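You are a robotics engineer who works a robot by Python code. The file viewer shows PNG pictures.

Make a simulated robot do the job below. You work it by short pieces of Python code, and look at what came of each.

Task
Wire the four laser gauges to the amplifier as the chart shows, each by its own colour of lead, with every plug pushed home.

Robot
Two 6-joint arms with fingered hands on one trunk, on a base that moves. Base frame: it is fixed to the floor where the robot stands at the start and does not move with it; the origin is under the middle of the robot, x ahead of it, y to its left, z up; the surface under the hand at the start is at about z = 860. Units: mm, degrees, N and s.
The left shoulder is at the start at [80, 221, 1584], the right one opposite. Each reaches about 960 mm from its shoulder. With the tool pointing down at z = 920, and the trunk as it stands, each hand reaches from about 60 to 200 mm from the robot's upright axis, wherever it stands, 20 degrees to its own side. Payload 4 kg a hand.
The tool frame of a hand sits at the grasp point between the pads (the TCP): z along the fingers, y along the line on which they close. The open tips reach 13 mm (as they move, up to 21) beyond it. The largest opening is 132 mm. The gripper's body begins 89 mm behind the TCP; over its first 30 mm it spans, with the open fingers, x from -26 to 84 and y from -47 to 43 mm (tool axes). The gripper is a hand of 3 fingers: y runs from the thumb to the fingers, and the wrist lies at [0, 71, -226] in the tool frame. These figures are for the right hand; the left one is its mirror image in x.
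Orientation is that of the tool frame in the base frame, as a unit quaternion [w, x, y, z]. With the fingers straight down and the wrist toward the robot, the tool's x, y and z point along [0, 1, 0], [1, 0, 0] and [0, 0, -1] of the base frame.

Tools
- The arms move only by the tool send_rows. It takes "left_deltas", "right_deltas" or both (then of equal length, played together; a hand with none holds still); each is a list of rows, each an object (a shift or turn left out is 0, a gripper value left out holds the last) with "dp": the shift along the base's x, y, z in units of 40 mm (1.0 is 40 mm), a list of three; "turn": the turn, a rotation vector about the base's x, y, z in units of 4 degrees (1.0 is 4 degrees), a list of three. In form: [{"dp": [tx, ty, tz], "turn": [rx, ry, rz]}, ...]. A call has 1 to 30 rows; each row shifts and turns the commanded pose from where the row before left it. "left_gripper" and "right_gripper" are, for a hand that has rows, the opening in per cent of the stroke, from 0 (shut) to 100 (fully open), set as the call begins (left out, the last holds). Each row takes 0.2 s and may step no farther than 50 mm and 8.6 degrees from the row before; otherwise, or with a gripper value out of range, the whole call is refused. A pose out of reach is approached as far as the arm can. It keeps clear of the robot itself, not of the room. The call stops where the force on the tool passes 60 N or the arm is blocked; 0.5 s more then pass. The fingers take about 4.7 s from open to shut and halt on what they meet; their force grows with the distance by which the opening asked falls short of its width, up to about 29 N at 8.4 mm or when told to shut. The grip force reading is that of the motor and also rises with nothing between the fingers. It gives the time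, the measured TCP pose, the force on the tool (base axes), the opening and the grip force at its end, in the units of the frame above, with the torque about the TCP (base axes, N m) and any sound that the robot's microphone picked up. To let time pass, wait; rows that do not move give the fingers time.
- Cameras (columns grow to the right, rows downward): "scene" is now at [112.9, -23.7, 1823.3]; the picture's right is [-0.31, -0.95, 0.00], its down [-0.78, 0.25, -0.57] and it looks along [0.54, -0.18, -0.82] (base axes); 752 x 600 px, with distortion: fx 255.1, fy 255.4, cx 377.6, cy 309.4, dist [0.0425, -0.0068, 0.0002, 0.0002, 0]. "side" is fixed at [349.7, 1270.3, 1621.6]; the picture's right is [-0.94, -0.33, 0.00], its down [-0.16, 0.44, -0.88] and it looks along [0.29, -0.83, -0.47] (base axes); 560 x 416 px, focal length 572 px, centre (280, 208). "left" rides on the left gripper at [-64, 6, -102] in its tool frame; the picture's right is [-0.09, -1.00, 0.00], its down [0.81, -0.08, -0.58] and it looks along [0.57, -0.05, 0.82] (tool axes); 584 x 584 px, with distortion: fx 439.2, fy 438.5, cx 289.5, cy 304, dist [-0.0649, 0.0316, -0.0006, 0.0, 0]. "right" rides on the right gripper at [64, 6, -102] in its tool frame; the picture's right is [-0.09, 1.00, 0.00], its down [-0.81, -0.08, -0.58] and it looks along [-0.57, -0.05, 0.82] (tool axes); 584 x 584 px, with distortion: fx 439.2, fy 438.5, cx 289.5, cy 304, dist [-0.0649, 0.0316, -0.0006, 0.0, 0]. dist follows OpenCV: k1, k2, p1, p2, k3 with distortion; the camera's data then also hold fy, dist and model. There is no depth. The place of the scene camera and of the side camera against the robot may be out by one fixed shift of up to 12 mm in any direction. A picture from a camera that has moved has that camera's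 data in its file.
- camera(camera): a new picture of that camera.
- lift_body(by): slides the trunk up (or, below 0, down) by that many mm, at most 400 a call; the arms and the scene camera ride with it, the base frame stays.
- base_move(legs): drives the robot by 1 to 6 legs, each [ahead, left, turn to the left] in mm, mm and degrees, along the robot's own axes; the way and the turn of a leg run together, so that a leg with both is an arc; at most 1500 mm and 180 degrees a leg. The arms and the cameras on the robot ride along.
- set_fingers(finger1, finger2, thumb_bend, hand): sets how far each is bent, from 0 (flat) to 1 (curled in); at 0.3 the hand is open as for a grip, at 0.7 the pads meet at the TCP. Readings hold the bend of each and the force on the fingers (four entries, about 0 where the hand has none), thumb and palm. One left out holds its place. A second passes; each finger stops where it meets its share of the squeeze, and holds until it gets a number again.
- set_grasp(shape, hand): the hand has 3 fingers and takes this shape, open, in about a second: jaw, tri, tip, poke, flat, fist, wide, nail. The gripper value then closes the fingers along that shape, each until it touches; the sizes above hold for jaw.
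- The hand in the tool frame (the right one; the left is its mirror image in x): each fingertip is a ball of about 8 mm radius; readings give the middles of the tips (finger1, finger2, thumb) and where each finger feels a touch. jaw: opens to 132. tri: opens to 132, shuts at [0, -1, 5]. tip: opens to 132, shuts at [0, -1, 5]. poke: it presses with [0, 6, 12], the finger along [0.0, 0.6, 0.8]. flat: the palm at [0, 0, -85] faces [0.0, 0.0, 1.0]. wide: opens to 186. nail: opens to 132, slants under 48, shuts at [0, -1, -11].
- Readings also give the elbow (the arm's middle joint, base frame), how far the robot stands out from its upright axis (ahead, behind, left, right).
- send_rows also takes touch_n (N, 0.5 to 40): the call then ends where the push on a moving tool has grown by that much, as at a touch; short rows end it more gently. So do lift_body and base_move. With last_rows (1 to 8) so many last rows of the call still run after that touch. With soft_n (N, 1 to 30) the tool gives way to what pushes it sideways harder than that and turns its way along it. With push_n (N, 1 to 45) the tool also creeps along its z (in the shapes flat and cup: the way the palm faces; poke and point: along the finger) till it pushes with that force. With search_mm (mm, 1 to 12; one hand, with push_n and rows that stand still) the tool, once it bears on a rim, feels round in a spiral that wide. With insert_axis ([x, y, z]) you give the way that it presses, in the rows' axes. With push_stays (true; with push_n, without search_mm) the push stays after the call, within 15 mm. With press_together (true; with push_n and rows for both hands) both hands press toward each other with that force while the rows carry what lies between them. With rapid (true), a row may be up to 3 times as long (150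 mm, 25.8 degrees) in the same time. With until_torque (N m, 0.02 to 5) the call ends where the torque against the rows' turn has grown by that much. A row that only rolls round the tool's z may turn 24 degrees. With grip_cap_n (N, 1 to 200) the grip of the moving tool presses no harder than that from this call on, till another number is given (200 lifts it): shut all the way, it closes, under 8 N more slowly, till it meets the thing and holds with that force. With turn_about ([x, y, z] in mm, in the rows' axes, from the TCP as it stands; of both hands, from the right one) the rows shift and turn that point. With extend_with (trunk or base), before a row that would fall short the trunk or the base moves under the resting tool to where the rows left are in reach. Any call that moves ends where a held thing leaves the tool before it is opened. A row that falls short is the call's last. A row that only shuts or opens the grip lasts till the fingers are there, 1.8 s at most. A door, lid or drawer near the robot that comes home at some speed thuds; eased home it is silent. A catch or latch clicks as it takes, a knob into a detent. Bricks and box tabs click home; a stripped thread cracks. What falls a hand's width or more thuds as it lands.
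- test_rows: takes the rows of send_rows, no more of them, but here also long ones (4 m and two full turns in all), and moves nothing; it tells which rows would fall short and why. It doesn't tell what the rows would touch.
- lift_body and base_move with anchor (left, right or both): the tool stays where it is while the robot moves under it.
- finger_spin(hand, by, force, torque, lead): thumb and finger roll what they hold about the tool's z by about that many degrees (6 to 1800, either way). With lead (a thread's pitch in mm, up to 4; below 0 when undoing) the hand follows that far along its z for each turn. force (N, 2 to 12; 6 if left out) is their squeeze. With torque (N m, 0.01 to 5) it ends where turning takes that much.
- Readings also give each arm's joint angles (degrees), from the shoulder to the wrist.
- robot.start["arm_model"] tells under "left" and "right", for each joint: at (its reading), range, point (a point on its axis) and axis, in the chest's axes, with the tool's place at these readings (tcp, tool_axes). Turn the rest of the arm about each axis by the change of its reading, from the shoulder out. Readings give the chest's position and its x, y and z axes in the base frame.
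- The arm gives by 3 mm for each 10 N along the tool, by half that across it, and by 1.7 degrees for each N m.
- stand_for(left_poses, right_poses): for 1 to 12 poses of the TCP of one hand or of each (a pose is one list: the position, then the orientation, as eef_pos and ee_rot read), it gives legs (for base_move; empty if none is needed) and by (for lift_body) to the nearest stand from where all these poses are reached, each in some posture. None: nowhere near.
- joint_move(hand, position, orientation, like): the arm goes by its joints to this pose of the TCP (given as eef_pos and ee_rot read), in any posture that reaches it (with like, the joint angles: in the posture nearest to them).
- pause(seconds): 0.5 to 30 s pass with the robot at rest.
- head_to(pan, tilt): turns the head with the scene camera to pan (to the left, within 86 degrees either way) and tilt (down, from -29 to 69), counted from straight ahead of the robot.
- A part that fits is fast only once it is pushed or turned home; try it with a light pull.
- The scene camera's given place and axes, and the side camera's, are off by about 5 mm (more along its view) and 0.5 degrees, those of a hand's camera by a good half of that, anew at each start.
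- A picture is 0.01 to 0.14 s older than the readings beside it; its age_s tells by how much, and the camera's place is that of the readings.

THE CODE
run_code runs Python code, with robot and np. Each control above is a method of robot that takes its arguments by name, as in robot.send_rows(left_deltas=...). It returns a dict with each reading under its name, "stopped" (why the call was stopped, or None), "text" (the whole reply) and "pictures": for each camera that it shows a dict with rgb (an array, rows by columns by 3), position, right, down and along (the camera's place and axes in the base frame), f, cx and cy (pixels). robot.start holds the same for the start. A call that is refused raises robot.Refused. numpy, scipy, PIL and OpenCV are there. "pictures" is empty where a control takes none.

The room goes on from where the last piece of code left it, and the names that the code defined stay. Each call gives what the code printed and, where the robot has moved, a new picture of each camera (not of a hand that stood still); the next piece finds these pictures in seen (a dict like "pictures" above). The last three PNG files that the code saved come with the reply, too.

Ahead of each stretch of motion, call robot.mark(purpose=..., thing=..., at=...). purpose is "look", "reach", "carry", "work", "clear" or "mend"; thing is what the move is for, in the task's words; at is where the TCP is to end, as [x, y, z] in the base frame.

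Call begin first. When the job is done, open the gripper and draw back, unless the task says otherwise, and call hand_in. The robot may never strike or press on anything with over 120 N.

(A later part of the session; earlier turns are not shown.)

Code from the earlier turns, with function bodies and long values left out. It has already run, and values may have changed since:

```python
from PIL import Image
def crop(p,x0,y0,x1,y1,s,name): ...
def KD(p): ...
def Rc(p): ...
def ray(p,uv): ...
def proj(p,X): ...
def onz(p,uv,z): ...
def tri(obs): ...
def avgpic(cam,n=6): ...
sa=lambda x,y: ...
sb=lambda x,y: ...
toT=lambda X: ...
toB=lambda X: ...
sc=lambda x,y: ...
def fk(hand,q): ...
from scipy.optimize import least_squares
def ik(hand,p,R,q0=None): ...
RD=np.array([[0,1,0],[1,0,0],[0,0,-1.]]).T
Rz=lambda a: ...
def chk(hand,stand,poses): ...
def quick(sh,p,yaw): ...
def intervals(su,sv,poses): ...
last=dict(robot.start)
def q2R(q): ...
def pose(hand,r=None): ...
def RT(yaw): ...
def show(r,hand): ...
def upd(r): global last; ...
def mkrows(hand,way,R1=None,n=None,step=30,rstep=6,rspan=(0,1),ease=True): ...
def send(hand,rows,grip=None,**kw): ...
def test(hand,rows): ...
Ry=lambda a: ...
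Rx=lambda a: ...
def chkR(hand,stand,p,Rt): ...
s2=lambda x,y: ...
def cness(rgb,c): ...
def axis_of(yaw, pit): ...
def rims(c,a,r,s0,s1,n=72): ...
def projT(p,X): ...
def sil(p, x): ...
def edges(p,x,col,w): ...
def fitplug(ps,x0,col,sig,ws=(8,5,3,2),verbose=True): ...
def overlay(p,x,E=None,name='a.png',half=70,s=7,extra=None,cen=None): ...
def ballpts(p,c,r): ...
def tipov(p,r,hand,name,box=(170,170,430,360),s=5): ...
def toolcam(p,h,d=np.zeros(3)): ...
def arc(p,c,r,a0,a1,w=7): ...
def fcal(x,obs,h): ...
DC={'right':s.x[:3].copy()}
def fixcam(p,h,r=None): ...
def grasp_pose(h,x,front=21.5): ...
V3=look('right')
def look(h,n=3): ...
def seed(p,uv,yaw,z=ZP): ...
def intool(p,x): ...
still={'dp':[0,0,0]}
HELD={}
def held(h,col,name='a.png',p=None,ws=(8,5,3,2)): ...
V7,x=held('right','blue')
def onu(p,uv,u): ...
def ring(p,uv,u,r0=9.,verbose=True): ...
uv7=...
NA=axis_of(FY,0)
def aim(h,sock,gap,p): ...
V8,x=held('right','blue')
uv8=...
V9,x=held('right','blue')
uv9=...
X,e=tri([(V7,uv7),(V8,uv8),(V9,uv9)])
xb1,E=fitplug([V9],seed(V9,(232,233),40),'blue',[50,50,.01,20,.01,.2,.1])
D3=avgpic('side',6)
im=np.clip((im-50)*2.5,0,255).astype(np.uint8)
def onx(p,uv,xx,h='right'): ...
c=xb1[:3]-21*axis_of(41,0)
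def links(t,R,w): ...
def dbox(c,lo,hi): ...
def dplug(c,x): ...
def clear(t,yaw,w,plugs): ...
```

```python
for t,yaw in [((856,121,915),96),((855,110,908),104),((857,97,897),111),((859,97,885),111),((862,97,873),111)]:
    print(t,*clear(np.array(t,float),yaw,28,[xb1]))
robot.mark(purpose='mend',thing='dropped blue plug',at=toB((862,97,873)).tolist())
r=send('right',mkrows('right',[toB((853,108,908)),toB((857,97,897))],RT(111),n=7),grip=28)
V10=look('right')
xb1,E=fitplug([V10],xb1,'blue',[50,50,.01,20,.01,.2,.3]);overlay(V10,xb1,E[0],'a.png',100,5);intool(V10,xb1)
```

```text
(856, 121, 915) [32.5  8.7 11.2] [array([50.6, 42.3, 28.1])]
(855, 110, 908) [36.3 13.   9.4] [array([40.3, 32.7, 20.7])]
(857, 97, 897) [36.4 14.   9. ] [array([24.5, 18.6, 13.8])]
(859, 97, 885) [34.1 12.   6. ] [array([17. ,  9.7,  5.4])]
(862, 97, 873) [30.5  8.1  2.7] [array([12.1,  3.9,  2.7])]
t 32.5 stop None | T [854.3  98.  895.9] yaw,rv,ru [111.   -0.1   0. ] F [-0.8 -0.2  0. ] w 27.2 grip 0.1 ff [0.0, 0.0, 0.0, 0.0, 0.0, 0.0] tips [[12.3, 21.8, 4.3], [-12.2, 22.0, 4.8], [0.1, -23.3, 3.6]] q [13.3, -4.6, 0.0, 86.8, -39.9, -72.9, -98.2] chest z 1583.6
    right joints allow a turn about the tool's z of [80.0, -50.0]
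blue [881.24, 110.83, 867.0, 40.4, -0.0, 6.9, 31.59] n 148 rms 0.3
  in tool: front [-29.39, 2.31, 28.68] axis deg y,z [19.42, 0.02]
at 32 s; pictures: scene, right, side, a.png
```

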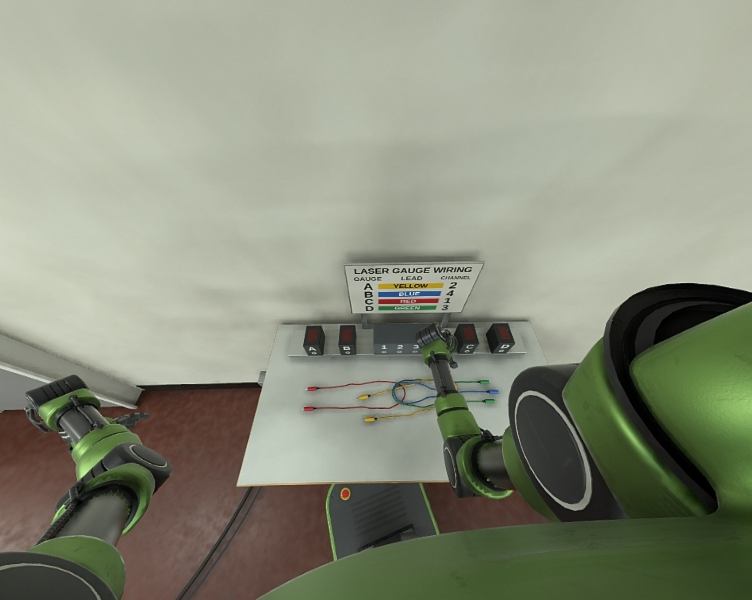

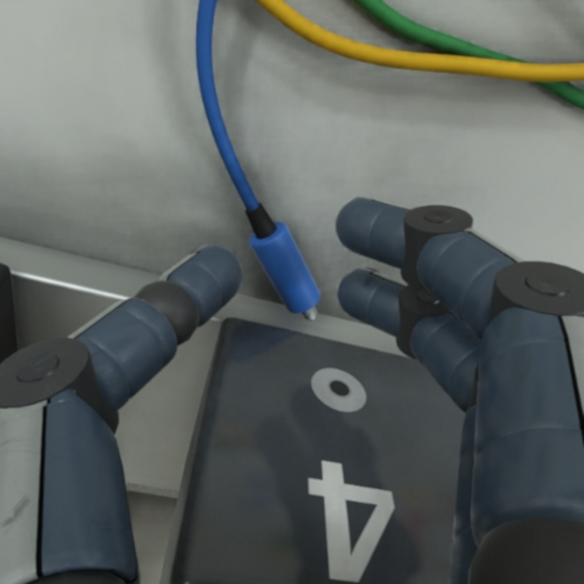

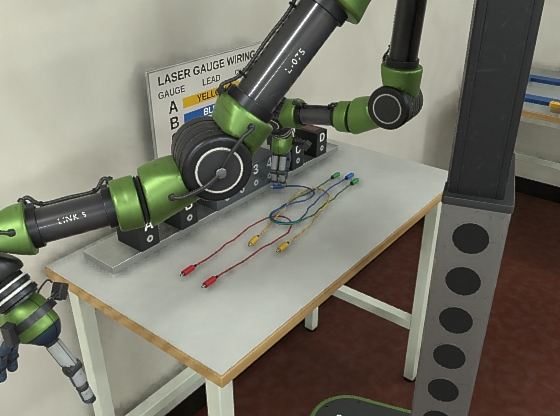

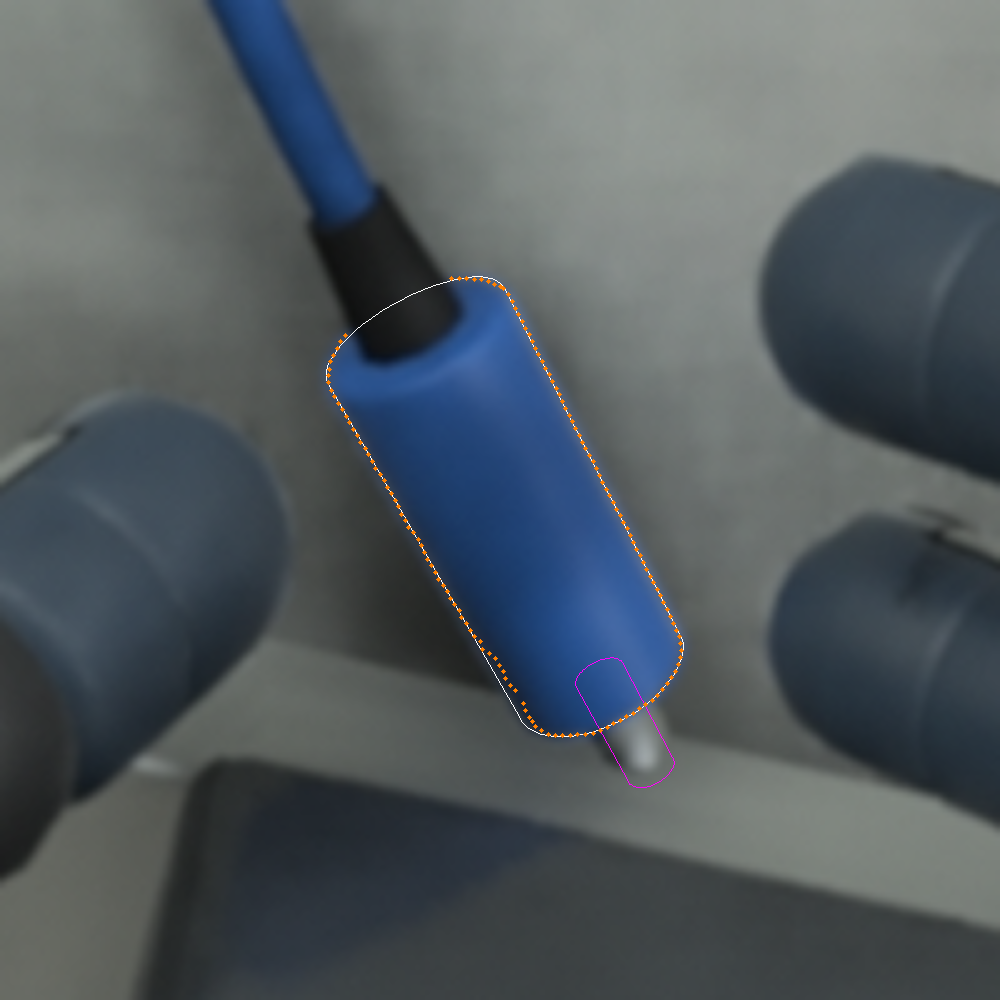

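```python
def tgt(h,p,T): return pose(h)[0]+toB(T)-p['t']
c10,rr,uv10=ring(V10,(339,390),882.3)
r=send('right',mkrows('right',[tgt('right',V10,(862.5,97.5,873.0))],n=8),touch_n=5)
V11=look('right');x,E=fitplug([V11],xb1,'blue',[50,50,.01,20,.01,.2,.3]);intool(V11,x)
if toT(V11['t'])[2]<875.5:
    r=send('right',[still]*5,grip=0,grip_cap_n=8)
    V12=look('right');x,E=fitplug([V12],x,'blue',[50,50,.01,30,.01,.2,.3],ws=(14,10,8,5,3,2));intool(V12,x);overlay(V12,x,E[0],'a.png',100,5)
```

```text
ring [882.3, 121.29, 909.19] r 8.947 n 60 med 0.047
t 34.4 stop None | T [865.3  95.1 874.4] yaw,rv,ru [111.   -0.2   0.1] F [-0.4 -0.3  1.2] w 27.2 grip 0.1 ff [0.0, 0.0, 0.0, 0.1, 0.0, 2.2] tips [[12.3, 21.8, 4.3], [-12.2, 22.0, 4.8], [0.1, -23.3, 3.6]] q [13.6, -2.2, 0.0, 80.6, -40.7, -69.6, -95.7] chest z 1583.7
    right joints allow a turn about the tool's z of [290.0, -50.0]
blue [881.6, 109.72, 867.0, 40.44, -0.0, 6.92, 31.57] n 172 rms 0.32
  in tool: front [-20.86, 6.97, 7.04] axis deg y,z [19.49, 0.11]
t 36.7 stop None | T [865.   95.4 874.2] yaw,rv,ru [111.   -0.2   0.1] F [-1.6  0.3  2.4] w 11.7 grip 8.1 ff [3.7, 3.3, 0.0, 0.0, 6.4, 2.0] tips [[11.8, 9.2, 5.1], [-12.4, 15.3, 5.0], [0.2, -14.0, 2.9]] q [13.6, -2.2, 0.0, 80.6, -40.7, -69.5, -95.6] chest z 1583.6
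    left_mean force [0.09, 0.03, 0.03]
    right_mean force [-1.45, 0.03, 2.22]
    right_touch [[9.5, 3.6, 6.1], [-13.2, 9.7, 6.8], [2.2, -7.5, 5.4]]
    right joints allow a turn about the tool's z of [290.0, -50.0]
blue [881.07, 107.27, 867.0, 36.68, -0.0, 6.84, 31.75] n 57 rms 0.27
  in tool: front [-19.68, 4.57, 6.87] axis deg y,z [15.72, 0.15]
at 37 s; pictures: scene, right, side, a.png
```

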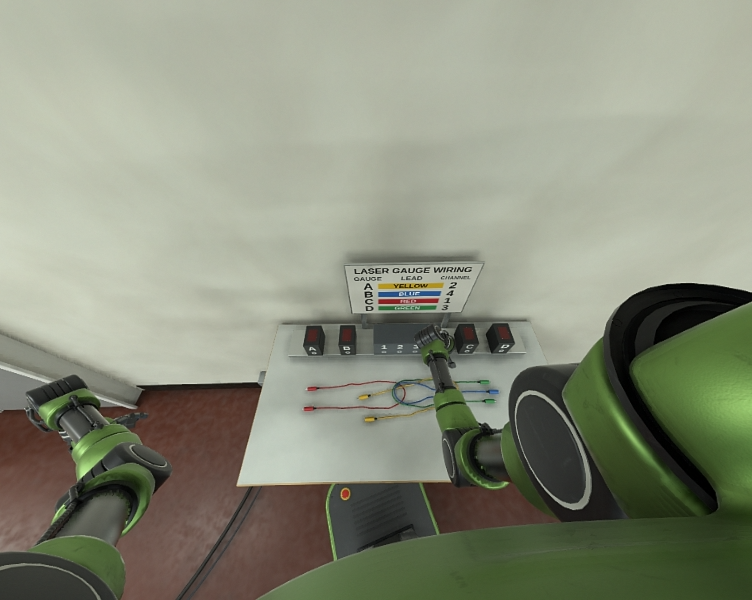

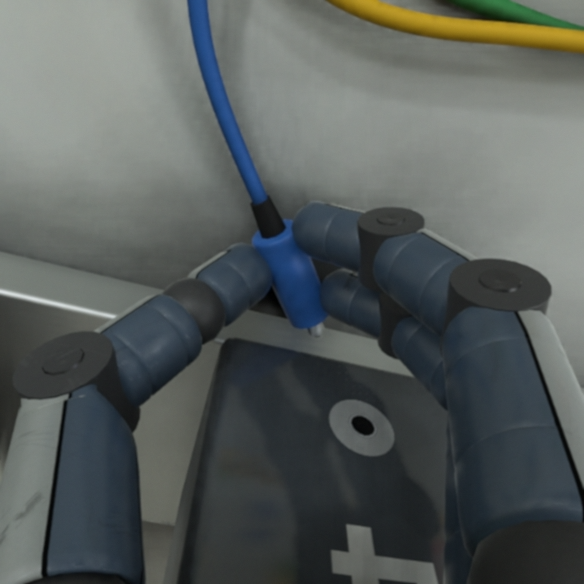

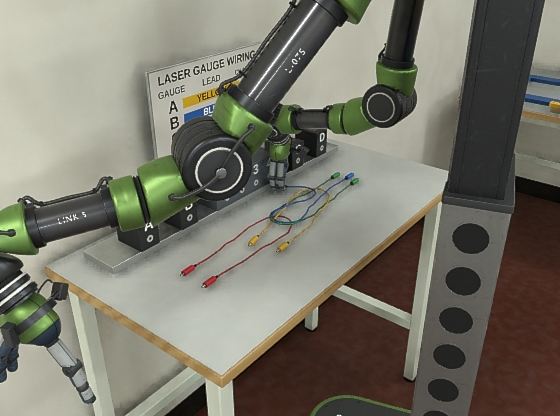

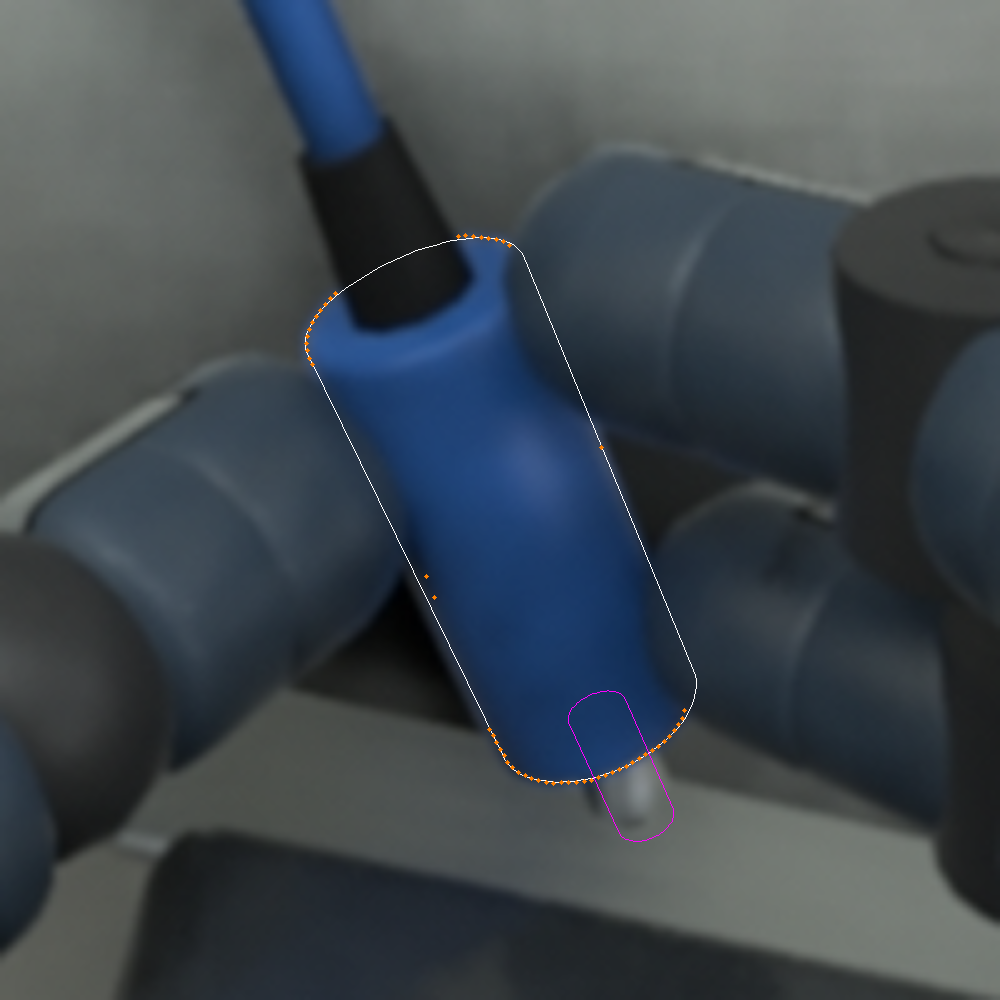

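```python
robot.mark(purpose='mend',thing='dropped blue plug, clear of the rail',at=toB((826,100,874)).tolist())
r=send('right',mkrows('right',[tgt('right',V12,(848,95,877)),tgt('right',V12,(826,100,874))],RT(94),n=8,rspan=(.2,1)))
r=send('right',[still]*3,grip=26)
V13=look('right')
f=toT(V13['t']+V13['R']@np.array([-19.7,4.6,6.9]))
xb1,E=fitplug([V13],np.r_[f[:2],867,20,0,6.9,31.7],'blue',[50,50,.01,30,.01,.2,.3],ws=(14,10,8,5,3,2));intool(V13,xb1);overlay(V13,xb1,E[0],'a.png',100,5)
```

```text
t 38.8 stop None | T [827.6  98.3 879.1] yaw,rv,ru [94.  -0.1 -0.1] F [ 2.3 -0.2  6.5] w 10.9 grip 5.1 ff [2.3, 1.7, 0.0, 0.1, 5.3, 0.1] tips [[11.6, 8.4, 4.6], [-12.4, 13.2, 4.6], [-0.6, -13.1, 2.1]] q [12.1, -4.8, 0.0, 83.7, -40.5, -82.0, -81.8] chest z 1583.7
    right_touch [[10.1, 2.9, 7.9], [-13.3, 8.3, 8.5], [0.6, -8.6, 8.1]]
    right joints allow a turn about the tool's z of [80.0, -70.0]
t 41.3 stop None | T [827.4  98.4 879.4] yaw,rv,ru [94.  -0.  -0.1] F [-1.3  0.  -0.2] w 24.6 grip 0.1 ff [0.0, 0.0, 0.1, 0.0, 0.1, 0.0] tips [[12.2, 20.4, 5.2], [-12.1, 21.8, 4.3], [-0.8, -22.4, 3.8]] q [12.0, -4.9, 0.0, 83.9, -40.5, -82.2, -81.8] chest z 1583.6
    left_mean force [-0.07, -0.01, 0.2]
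    right_mean force [0.28, -0.11, 0.45]
    right joints allow a turn about the tool's z of [70.0, -70.0]
blue [847.38, 106.57, 867.0, 30.09, -0.0, 7.02, 31.94] n 172 rms 0.23
  in tool: front [-21.17, 5.67, 11.54] axis deg y,z [26.16, -0.05]
at 41 s; pictures: scene, right, side, a.png
```

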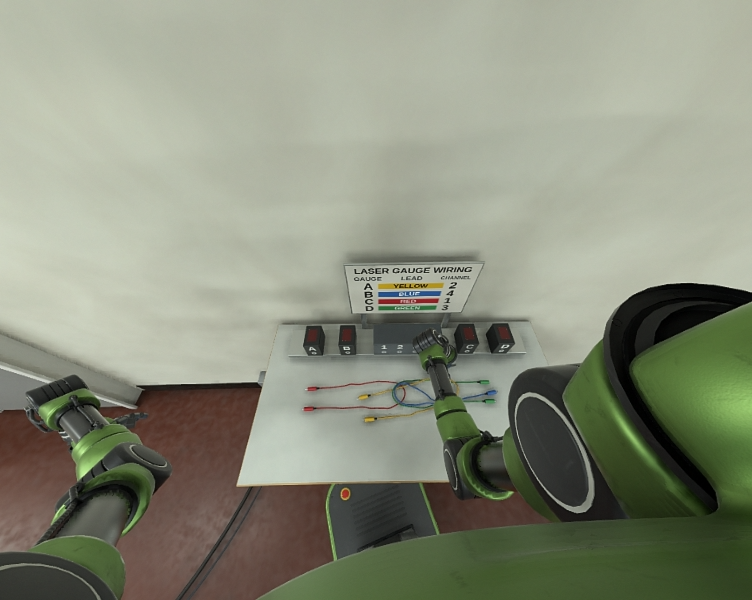

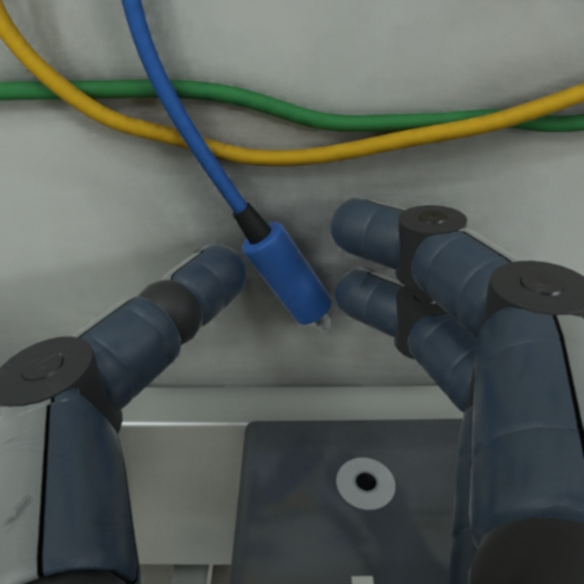

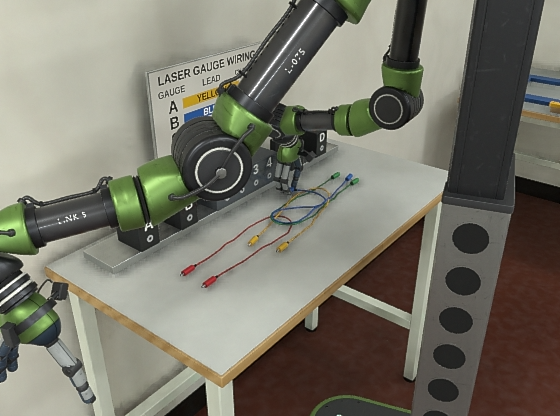

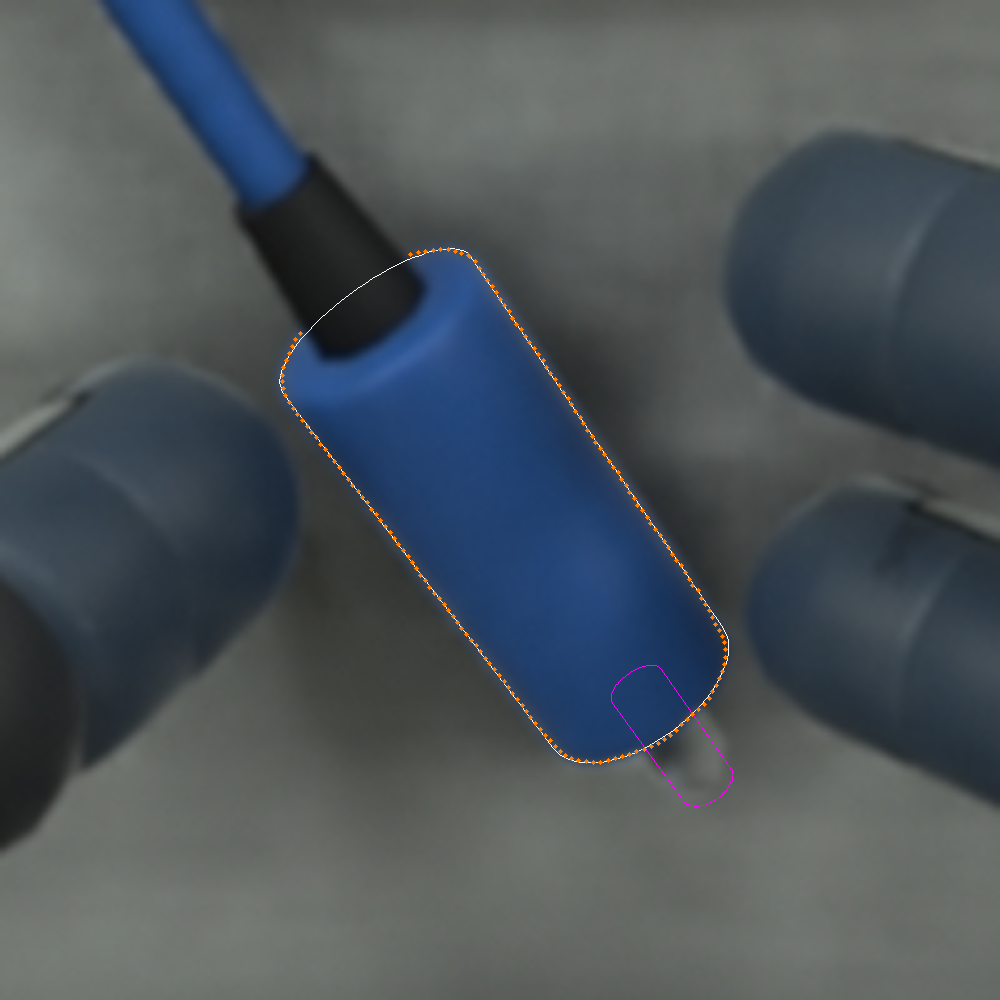

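```python
c13,rr,uv13=ring(V13,(366,482),882.3);print(toT(V13['raw'][0]),toT(V13['raw'][2]))
c12,rr,uv12=ring(V12,(362,426),882.3)
g,yaw=grasp_pose('right',xb1,21);g[2]=871.5;print(g,yaw)
robot.mark(purpose='mend',thing='dropped blue plug',at=toB(g).tolist())
r=send('right',mkrows('right',[tgt('right',V13,g)],RT(yaw+2),n=8,rspan=(0,.8))+[still]*3)
V14=look('right');x,E=fitplug([V14],xb1,'blue',[50,50,.01,20,.01,.2,.3]);intool(V14,x);print(toT(V14['raw'][0]),toT(V14['raw'][2]))
```

```text
ring [882.3, 121.09, 910.18] r 8.976 n 60 med 0.049
[827.4  98.4 879.4] [825.9 100.6 877.7]
ring [882.3, 119.86, 909.28] r 8.88 n 60 med 0.045
[829.2  96.  871.5] 120.094023890073
t 44.1 stop None | T [829.3  97.9 872.4] yaw,rv,ru [122.1   0.1  -0.2] F [-0.7 -0.  12.1] w 25.5 grip 0.1 ff [3.3, 3.1, 0.0, 0.1, 5.0, 0.0] tips [[11.8, 17.3, 4.5], [-12.1, 18.2, 4.3], [0.5, -19.2, 3.1]] q [14.2, -9.0, 0.0, 86.9, -39.4, -62.1, -105.3] chest z 1584.4
    left_mean force [-0.11, -0.08, -0.03]
    right_mean force [0.11, 1.26, 10.49]
    right_touch [[11.0, 16.3, 13.2], [-11.9, 16.3, 13.3], [-0.3, -20.1, 12.8]]
    right joints allow a turn about the tool's z of [300.0, -40.0]
blue [845.83, 106.76, 867.0, 30.09, -0.0, 6.96, 31.67] n 162 rms 0.25
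  in tool: front [-19.55, -0.47, 5.13] axis deg y,z [-2.1, -0.17]
[829.3  97.9 872.4] [828.7  95.7 872. ]
at 44 s; pictures: scene, right, side
```

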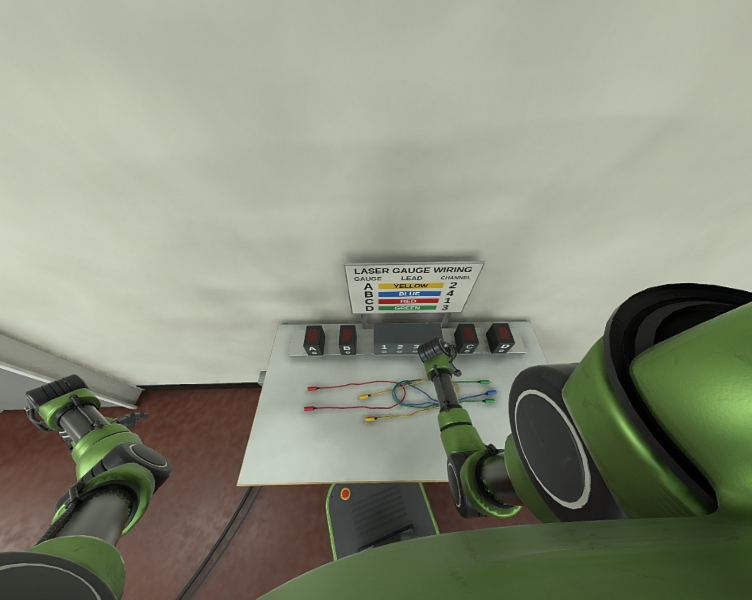

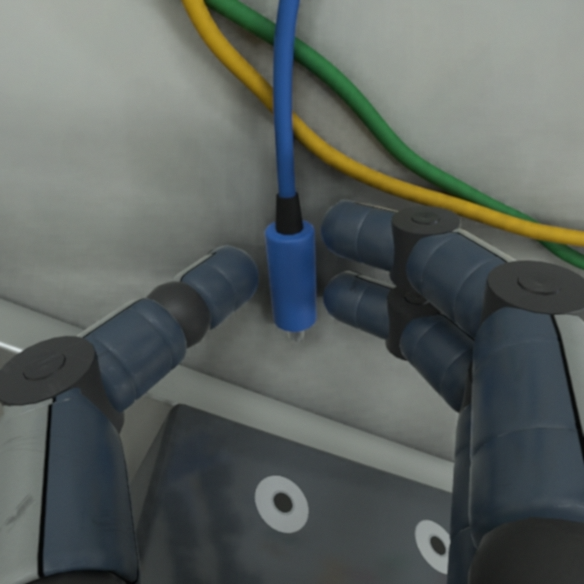

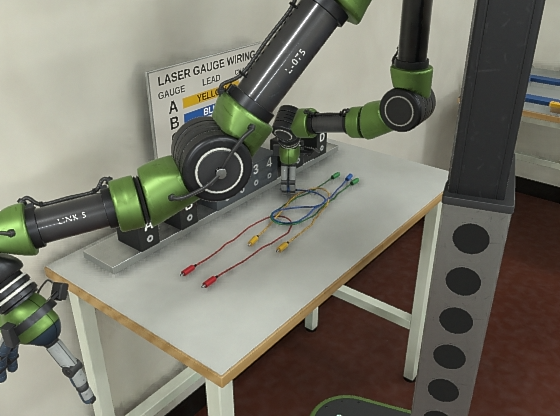

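```python
c14,rr,uv14=ring(V14,(282,503),882.3);c3,rr,_=ring(V14,(438,545),882.8)
r=send('right',[still]*5,grip=0,grip_cap_n=14)
V15=look('right');x,E=fitplug([V15],x,'blue',[50,50,.01,20,.01,.2,.3]);HELD['right']=intool(V15,x);overlay(V15,x,E[0],'a.png',100,5)
r=send('right',mkrows('right',[pose('right')[0]+[0,0,12]],n=4)+[still]*3)
V16,x=held('right','blue','b.png')
```

```text
ring [882.3, 120.83, 908.55] r 8.992 n 60 med 0.046
ring [882.8, 180.02, 908.75] r 8.935 n 45 med 0.026
t 46.0 stop None | T [830.9  97.7 874.3] yaw,rv,ru [122.2  -0.   -0.4] F [ 1.   0.2 11. ] w 11.7 grip 14.2 ff [9.9, 9.5, 0.0, 0.0, 19.1, 0.1] tips [[11.5, 10.8, 5.0], [-12.1, 11.8, 4.9], [-0.2, -13.9, 3.3]] q [14.1, -9.0, 0.0, 87.0, -39.6, -62.1, -105.1] chest z 1584.3
    left_mean force [0.02, -0.34, -0.02]
    right_mean force [0.26, -1.15, 12.78]
    right_touch [[10.9, 7.4, 6.8], [-12.7, 6.9, 7.5], [-0.5, -10.1, 6.6]]
    right joints allow a turn about the tool's z of [300.0, -40.0]
blue [847.44, 106.03, 867.0, 32.66, -0.0, 6.83, 31.75] n 72 rms 0.34
  in tool: front [-19.44, -1.79, 5.8] axis deg y,z [0.38, -0.19]
t 47.5 stop None | T [828.6  95.5 881. ] yaw,rv,ru [122.    0.2  -0.1] F [ 0.5 -0.7 -0.4] w 11.2 grip 13.8 ff [6.6, 6.5, 0.0, 0.0, 12.7, 0.0] tips [[11.5, 10.8, 5.0], [-12.1, 11.8, 4.9], [-0.2, -13.9, 3.3]] q [14.1, -9.6, 0.0, 88.9, -38.9, -63.4, -106.2] chest z 1583.5
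    left_mean force [0.28, -0.12, 0.06]
    right_mean force [0.09, 0.14, -0.15]
    right_touch [[12.0, 5.3, 4.9], [-11.3, 5.9, 6.2], [-0.3, -8.5, 5.1]]
    right joints allow a turn about the tool's z of [100.0, -40.0]
blue [845.15, 104.95, 874.52, 32.58, -0.13, 6.84, 31.56] n 88 rms 0.29
  in tool: front [-19.11, -1.49, 5.81] axis deg y,z [0.43, -0.15]
at 48 s; pictures: scene, right, side, a.png, b.png
```

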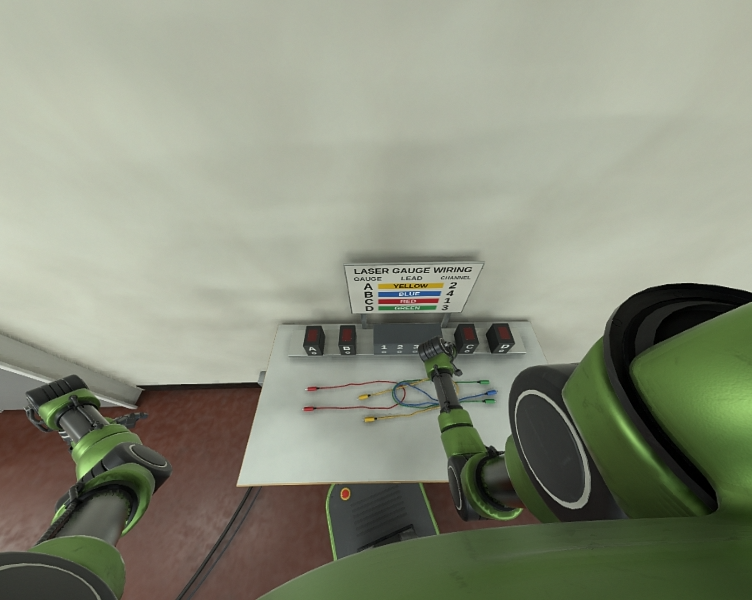

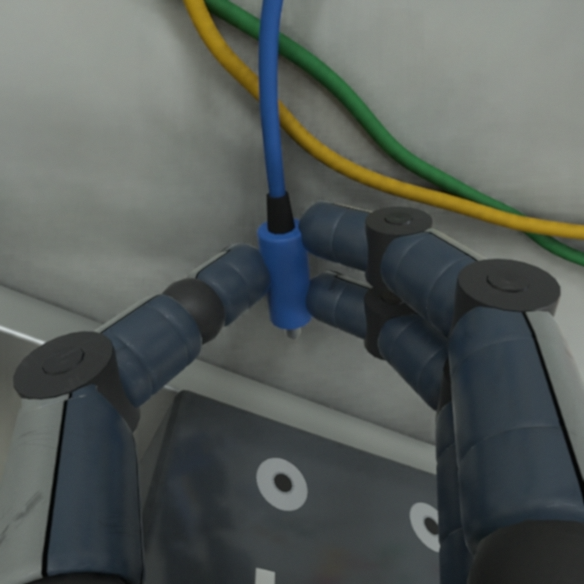

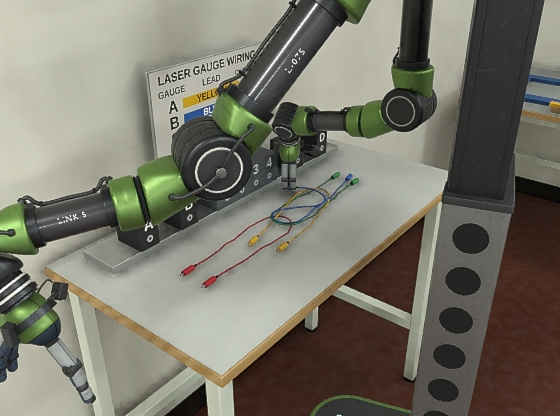

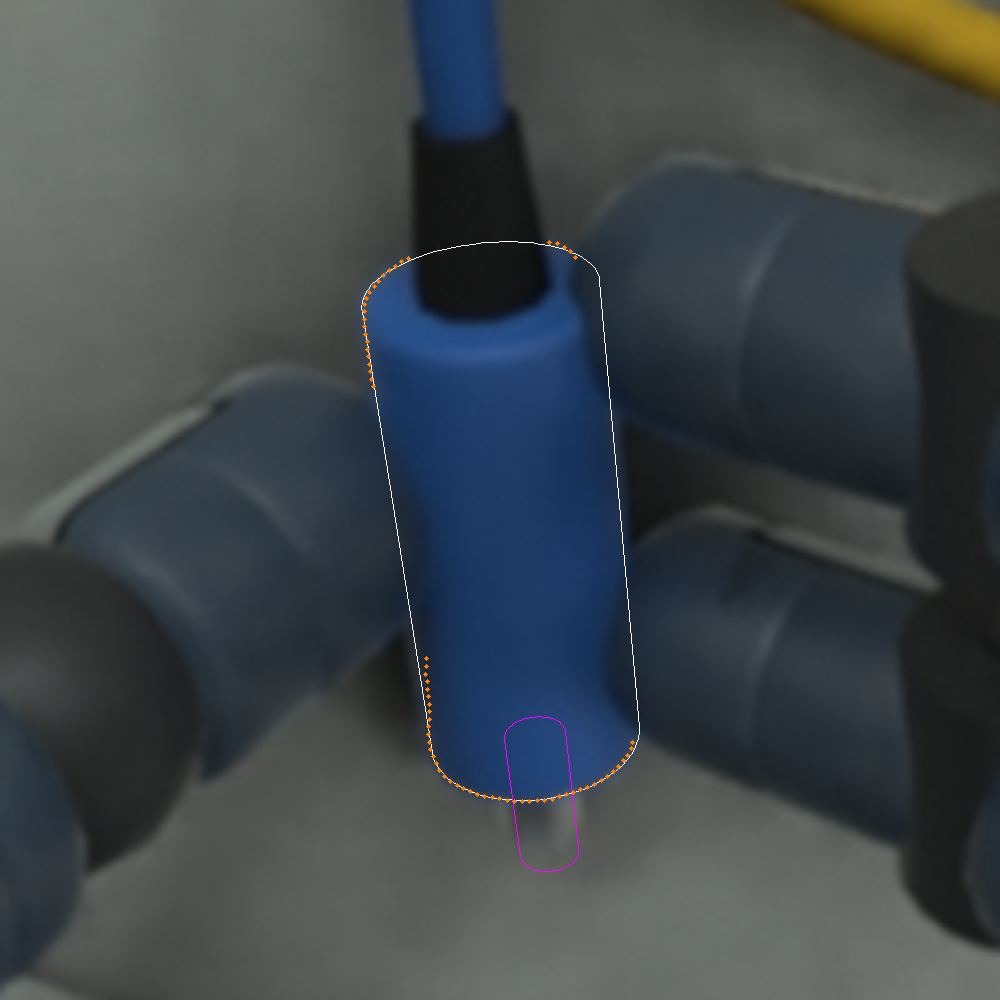

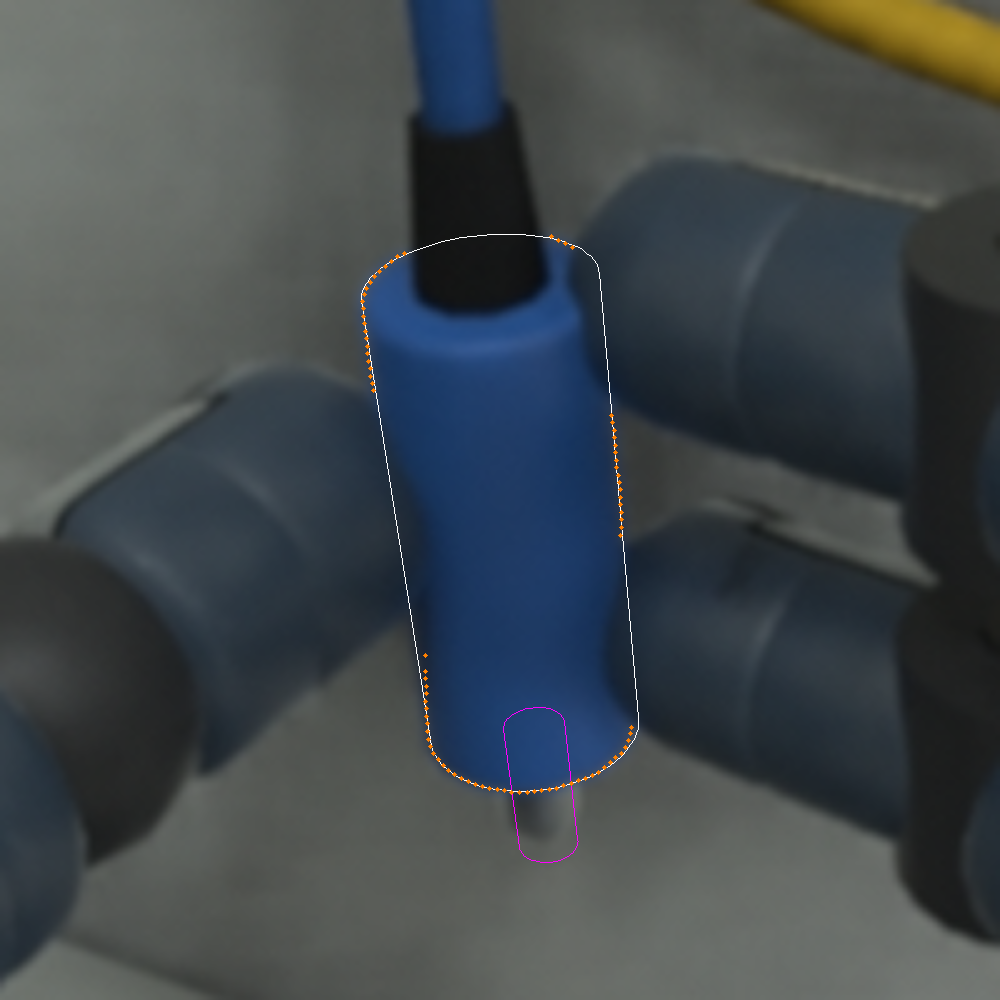

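```python
SOCK={'4':np.array([882.3,121.0,909.4])}
def relock(p,key,sig=(.7,.7,.7)):
    "socket place as seen in this picture's own (noisy) frame"
    s0=SOCK[key];c,rr,uv=ring(p,projT(p,s0),s0[0],verbose=False);c,rr,uv=ring(p,uv,s0[0])
    o=toT(p['position']);d=c-o
    s=least_squares(lambda k:np.r_[(o+k[0]*d-s0)/sig,(k[0]*rr-8.98)/.05],[1.]);X=o+s.x[0]*d
    print('  socket here',np.round(X,2).tolist());return X
def offs(p,h,X):
    f,a=HELD[h];tip=toT(p['t']+p['R']@(f+8*a));F=toT(p['t']+p['R']@f);d=tip-X;d=d-(d@NA)*NA
    print('  gap %.2f  pin off v %.2f z %.2f'%((X-F)@NA,d[1],d[2]));return (X-F)@NA,d
HELD['right'][1][2]=0
t,R=aim('right',SOCK['4'],15,V16)
robot.mark(purpose='carry',thing='blue plug to amplifier channel 4',at=t.tolist())
r=send('right',mkrows('right',[t-toB((18,0,0)),t],R,n=12,rspan=(0,.7)))
V17,x=held('right','blue');X=relock(V17,'4');offs(V17,'right',X)
```

```text
t 50.2 stop None | T [849.8 124.4 914.8] yaw,rv,ru [89.  -0.2  0.1] F [1.  0.1 0.7] w 11.2 grip 13.7 ff [6.3, 6.5, 0.1, 0.1, 12.9, 0.0] tips [[11.5, 10.8, 5.0], [-12.1, 11.8, 4.9], [-0.2, -13.9, 3.3]] q [8.8, -1.6, 0.0, 87.0, -39.2, -92.1, -79.8] chest z 1583.5
    right_touch [[12.3, 5.3, 5.1], [-11.0, 5.7, 5.6], [-0.8, -8.3, 5.0]]
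    right joints allow a turn about the tool's z of [40.0, -80.0]
blue [868.26, 122.91, 908.89, -0.42, 0.09, 6.8, 31.53] n 93 rms 0.26
  in tool: front [-19.11, -1.51, 5.82] axis deg y,z [0.57, 0.03]
ring [882.3, 122.32, 908.69] r 9.034 n 54 med 0.051
  socket here [881.88, 122.36, 909.17]
  gap 13.62  pin off v 0.44 z -0.27
at 50 s; pictures: scene, right, side, a.png
```

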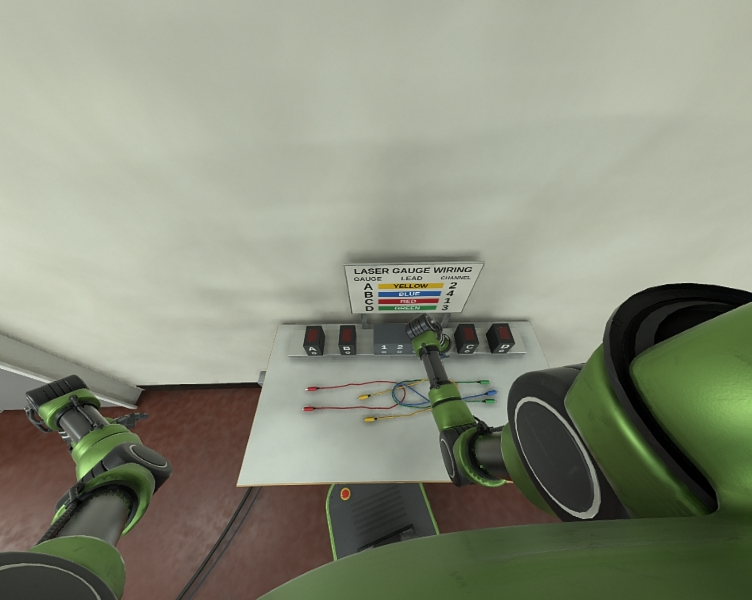

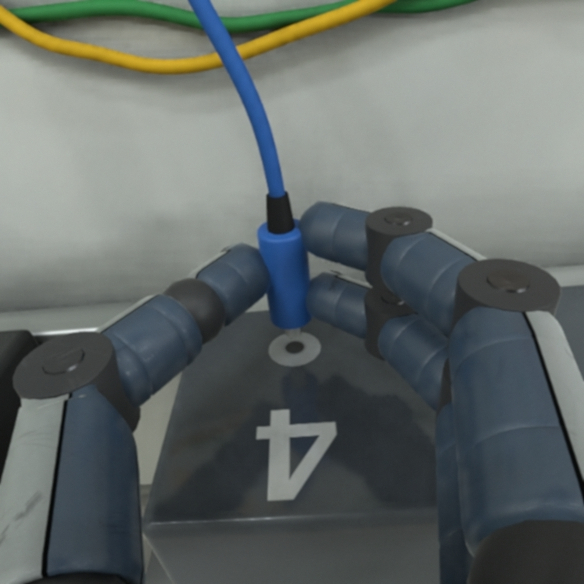

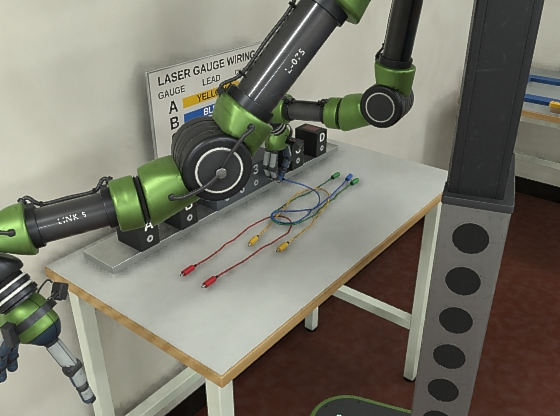

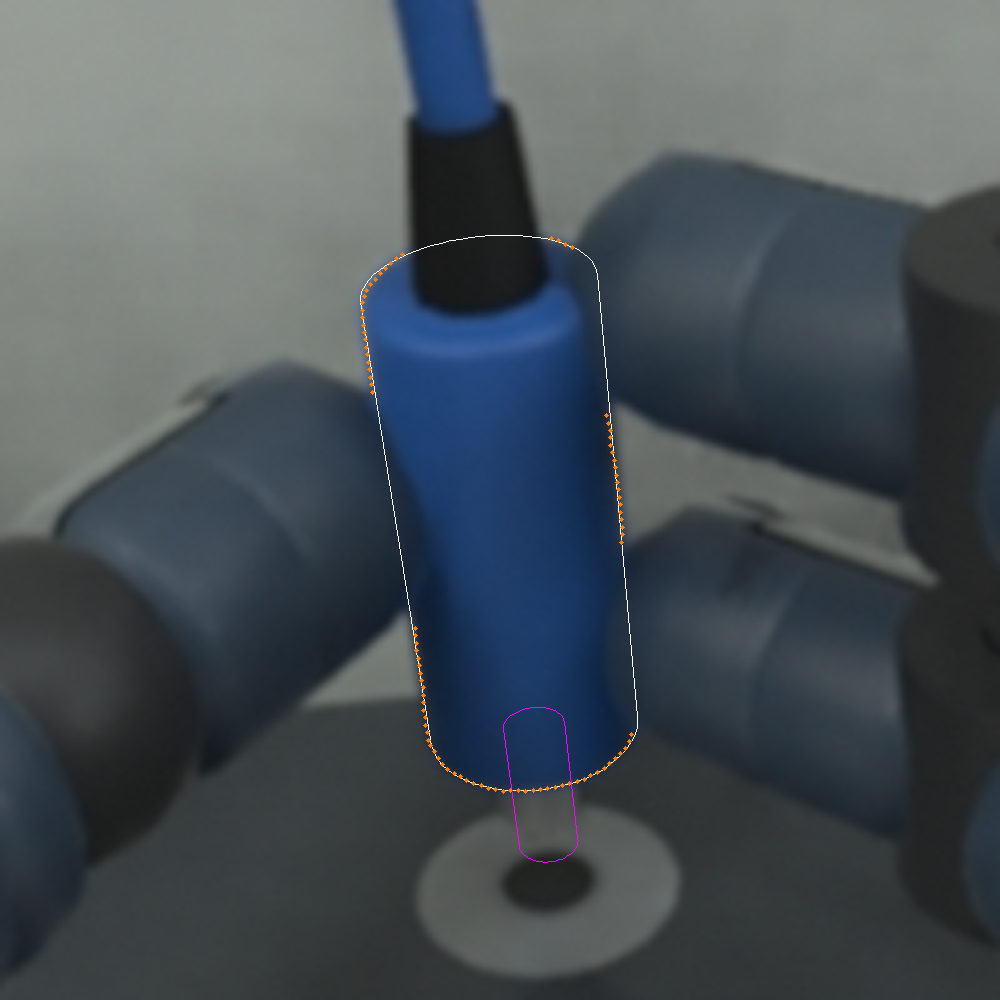

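```python
def feed(h,d,lat=(0,0),per=1.,rest=3,**kw):
    n=max(1,int(np.ceil(abs(d)/per)));m=min(n,3);rows=[]
    for i in range(n):
        dp=NA*d/n+(np.array([0,lat[0],lat[1]])/m if i<m else 0);rows.append({'dp':(toB(dp)/40).tolist()})
    r=send(h,rows+[still]*rest,**kw)
    if h+'_mean force' in r: print('  mean F (bench)',np.round(toT(r[h+'_mean force']),2).tolist())
    return r
robot.mark(purpose='work',thing='push the blue plug home in channel 4',at=toB((863,122.5,915)).tolist())
r=feed('right',6,(-.6,.3),touch_n=3)
V18,x=held('right','blue');X=relock(V18,'4');offs(V18,'right',X)
```

```text
t 52.2 stop None | T [855.5 122.7 914.2] yaw,rv,ru [89.  -0.2  0.1] F [-0.1 -0.3 -0.7] w 10.8 grip 13.4 ff [6.3, 6.0, 0.0, 0.0, 12.6, 0.1] tips [[11.5, 10.8, 5.0], [-12.1, 11.8, 4.9], [-0.2, -13.9, 3.3]] q [9.0, -0.8, 0.0, 86.0, -39.2, -91.8, -79.8] chest z 1583.5
    left_mean force [-0.36, 0.03, 0.2]
    right_mean force [0.1, -0.66, -0.12]
    right_touch [[10.8, 4.8, 5.2], [-11.5, 5.8, 6.3], [0.2, -7.8, 5.2]]
    right joints allow a turn about the tool's z of [40.0, -80.0]
  mean F (bench) [0.3, -0.6, -0.12]
blue [874.06, 120.82, 909.06, -0.49, 0.12, 6.78, 31.5] n 92 rms 0.24
  in tool: front [-19.05, -1.71, 5.84] axis deg y,z [0.51, 0.06]
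ring [882.3, 121.35, 910.25] r 8.95 n 47 med 0.098
  socket here [882.68, 121.31, 909.79]
  gap 8.61  pin off v -0.56 z -0.72
at 52 s; pictures: scene, right, side, a.png
```

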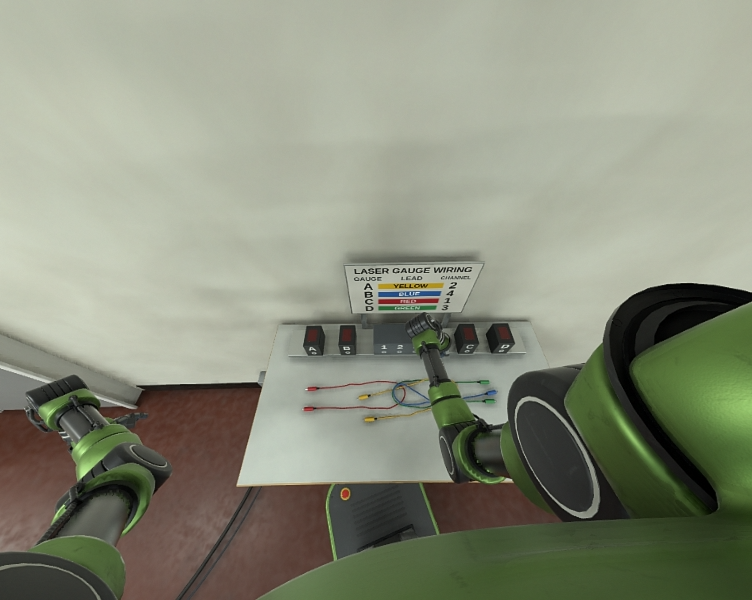

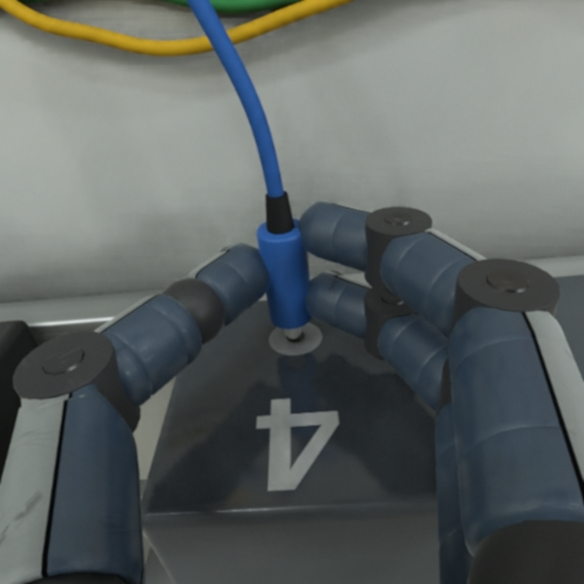

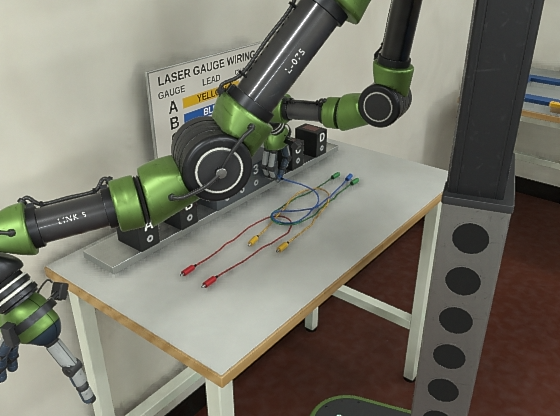

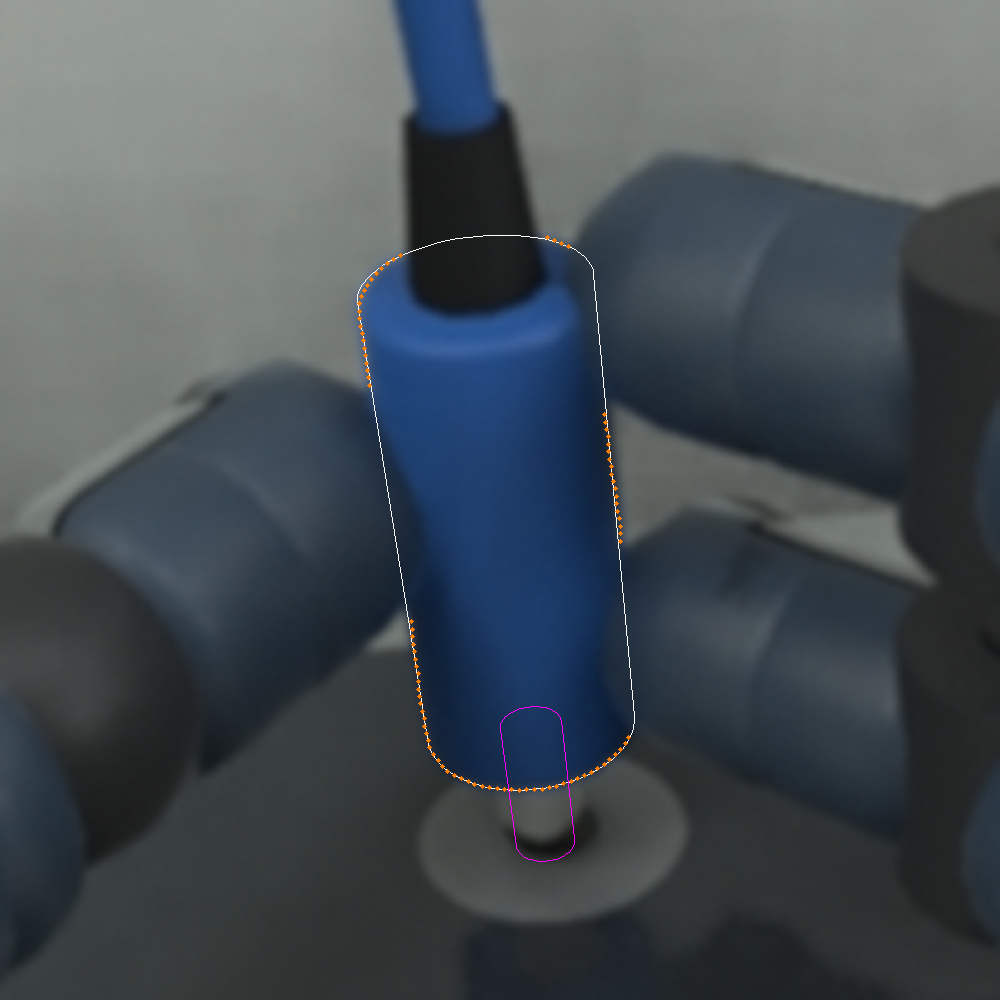

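```python
r=feed('right',3,(.3,.4),per=.75,touch_n=3)
V19,x=held('right','blue');X=relock(V19,'4');offs(V19,'right',X)
```

```text
t 56.0 stop None | T [856.9 123.2 916. ] yaw,rv,ru [89.1 -0.2  0.1] F [-1.6  0.7  0.1] w 10.8 grip 14.0 ff [6.2, 6.3, 0.1, 0.0, 12.1, 0.0] tips [[11.5, 10.8, 5.0], [-12.1, 11.8, 4.9], [-0.2, -13.9, 3.3]] q [9.0, -0.4, 0.0, 85.7, -39.2, -91.8, -79.9] chest z 1583.5
    left_mean force [-0.13, 0.09, -0.12]
    right_mean force [-1.57, 1.14, 0.26]
    right_touch [[11.0, 5.1, 4.8], [-11.6, 5.3, 5.8], [-0.2, -8.9, 4.3]]
    right joints allow a turn about the tool's z of [40.0, -80.0]
  mean F (bench) [-1.85, 0.6, 0.26]
blue [874.93, 121.99, 909.46, 0.43, 0.02, 6.76, 31.23] n 87 rms 0.32
  in tool: front [-18.5, -1.42, 5.87] axis deg y,z [1.37, 0.12]
ring [882.3, 121.98, 909.28] r 9.062 n 40 med 0.051
  socket here [881.93, 122.01, 909.74]
  gap 7.00  pin off v 0.05 z -0.28
at 56 s; pictures: scene, side, a.png
```

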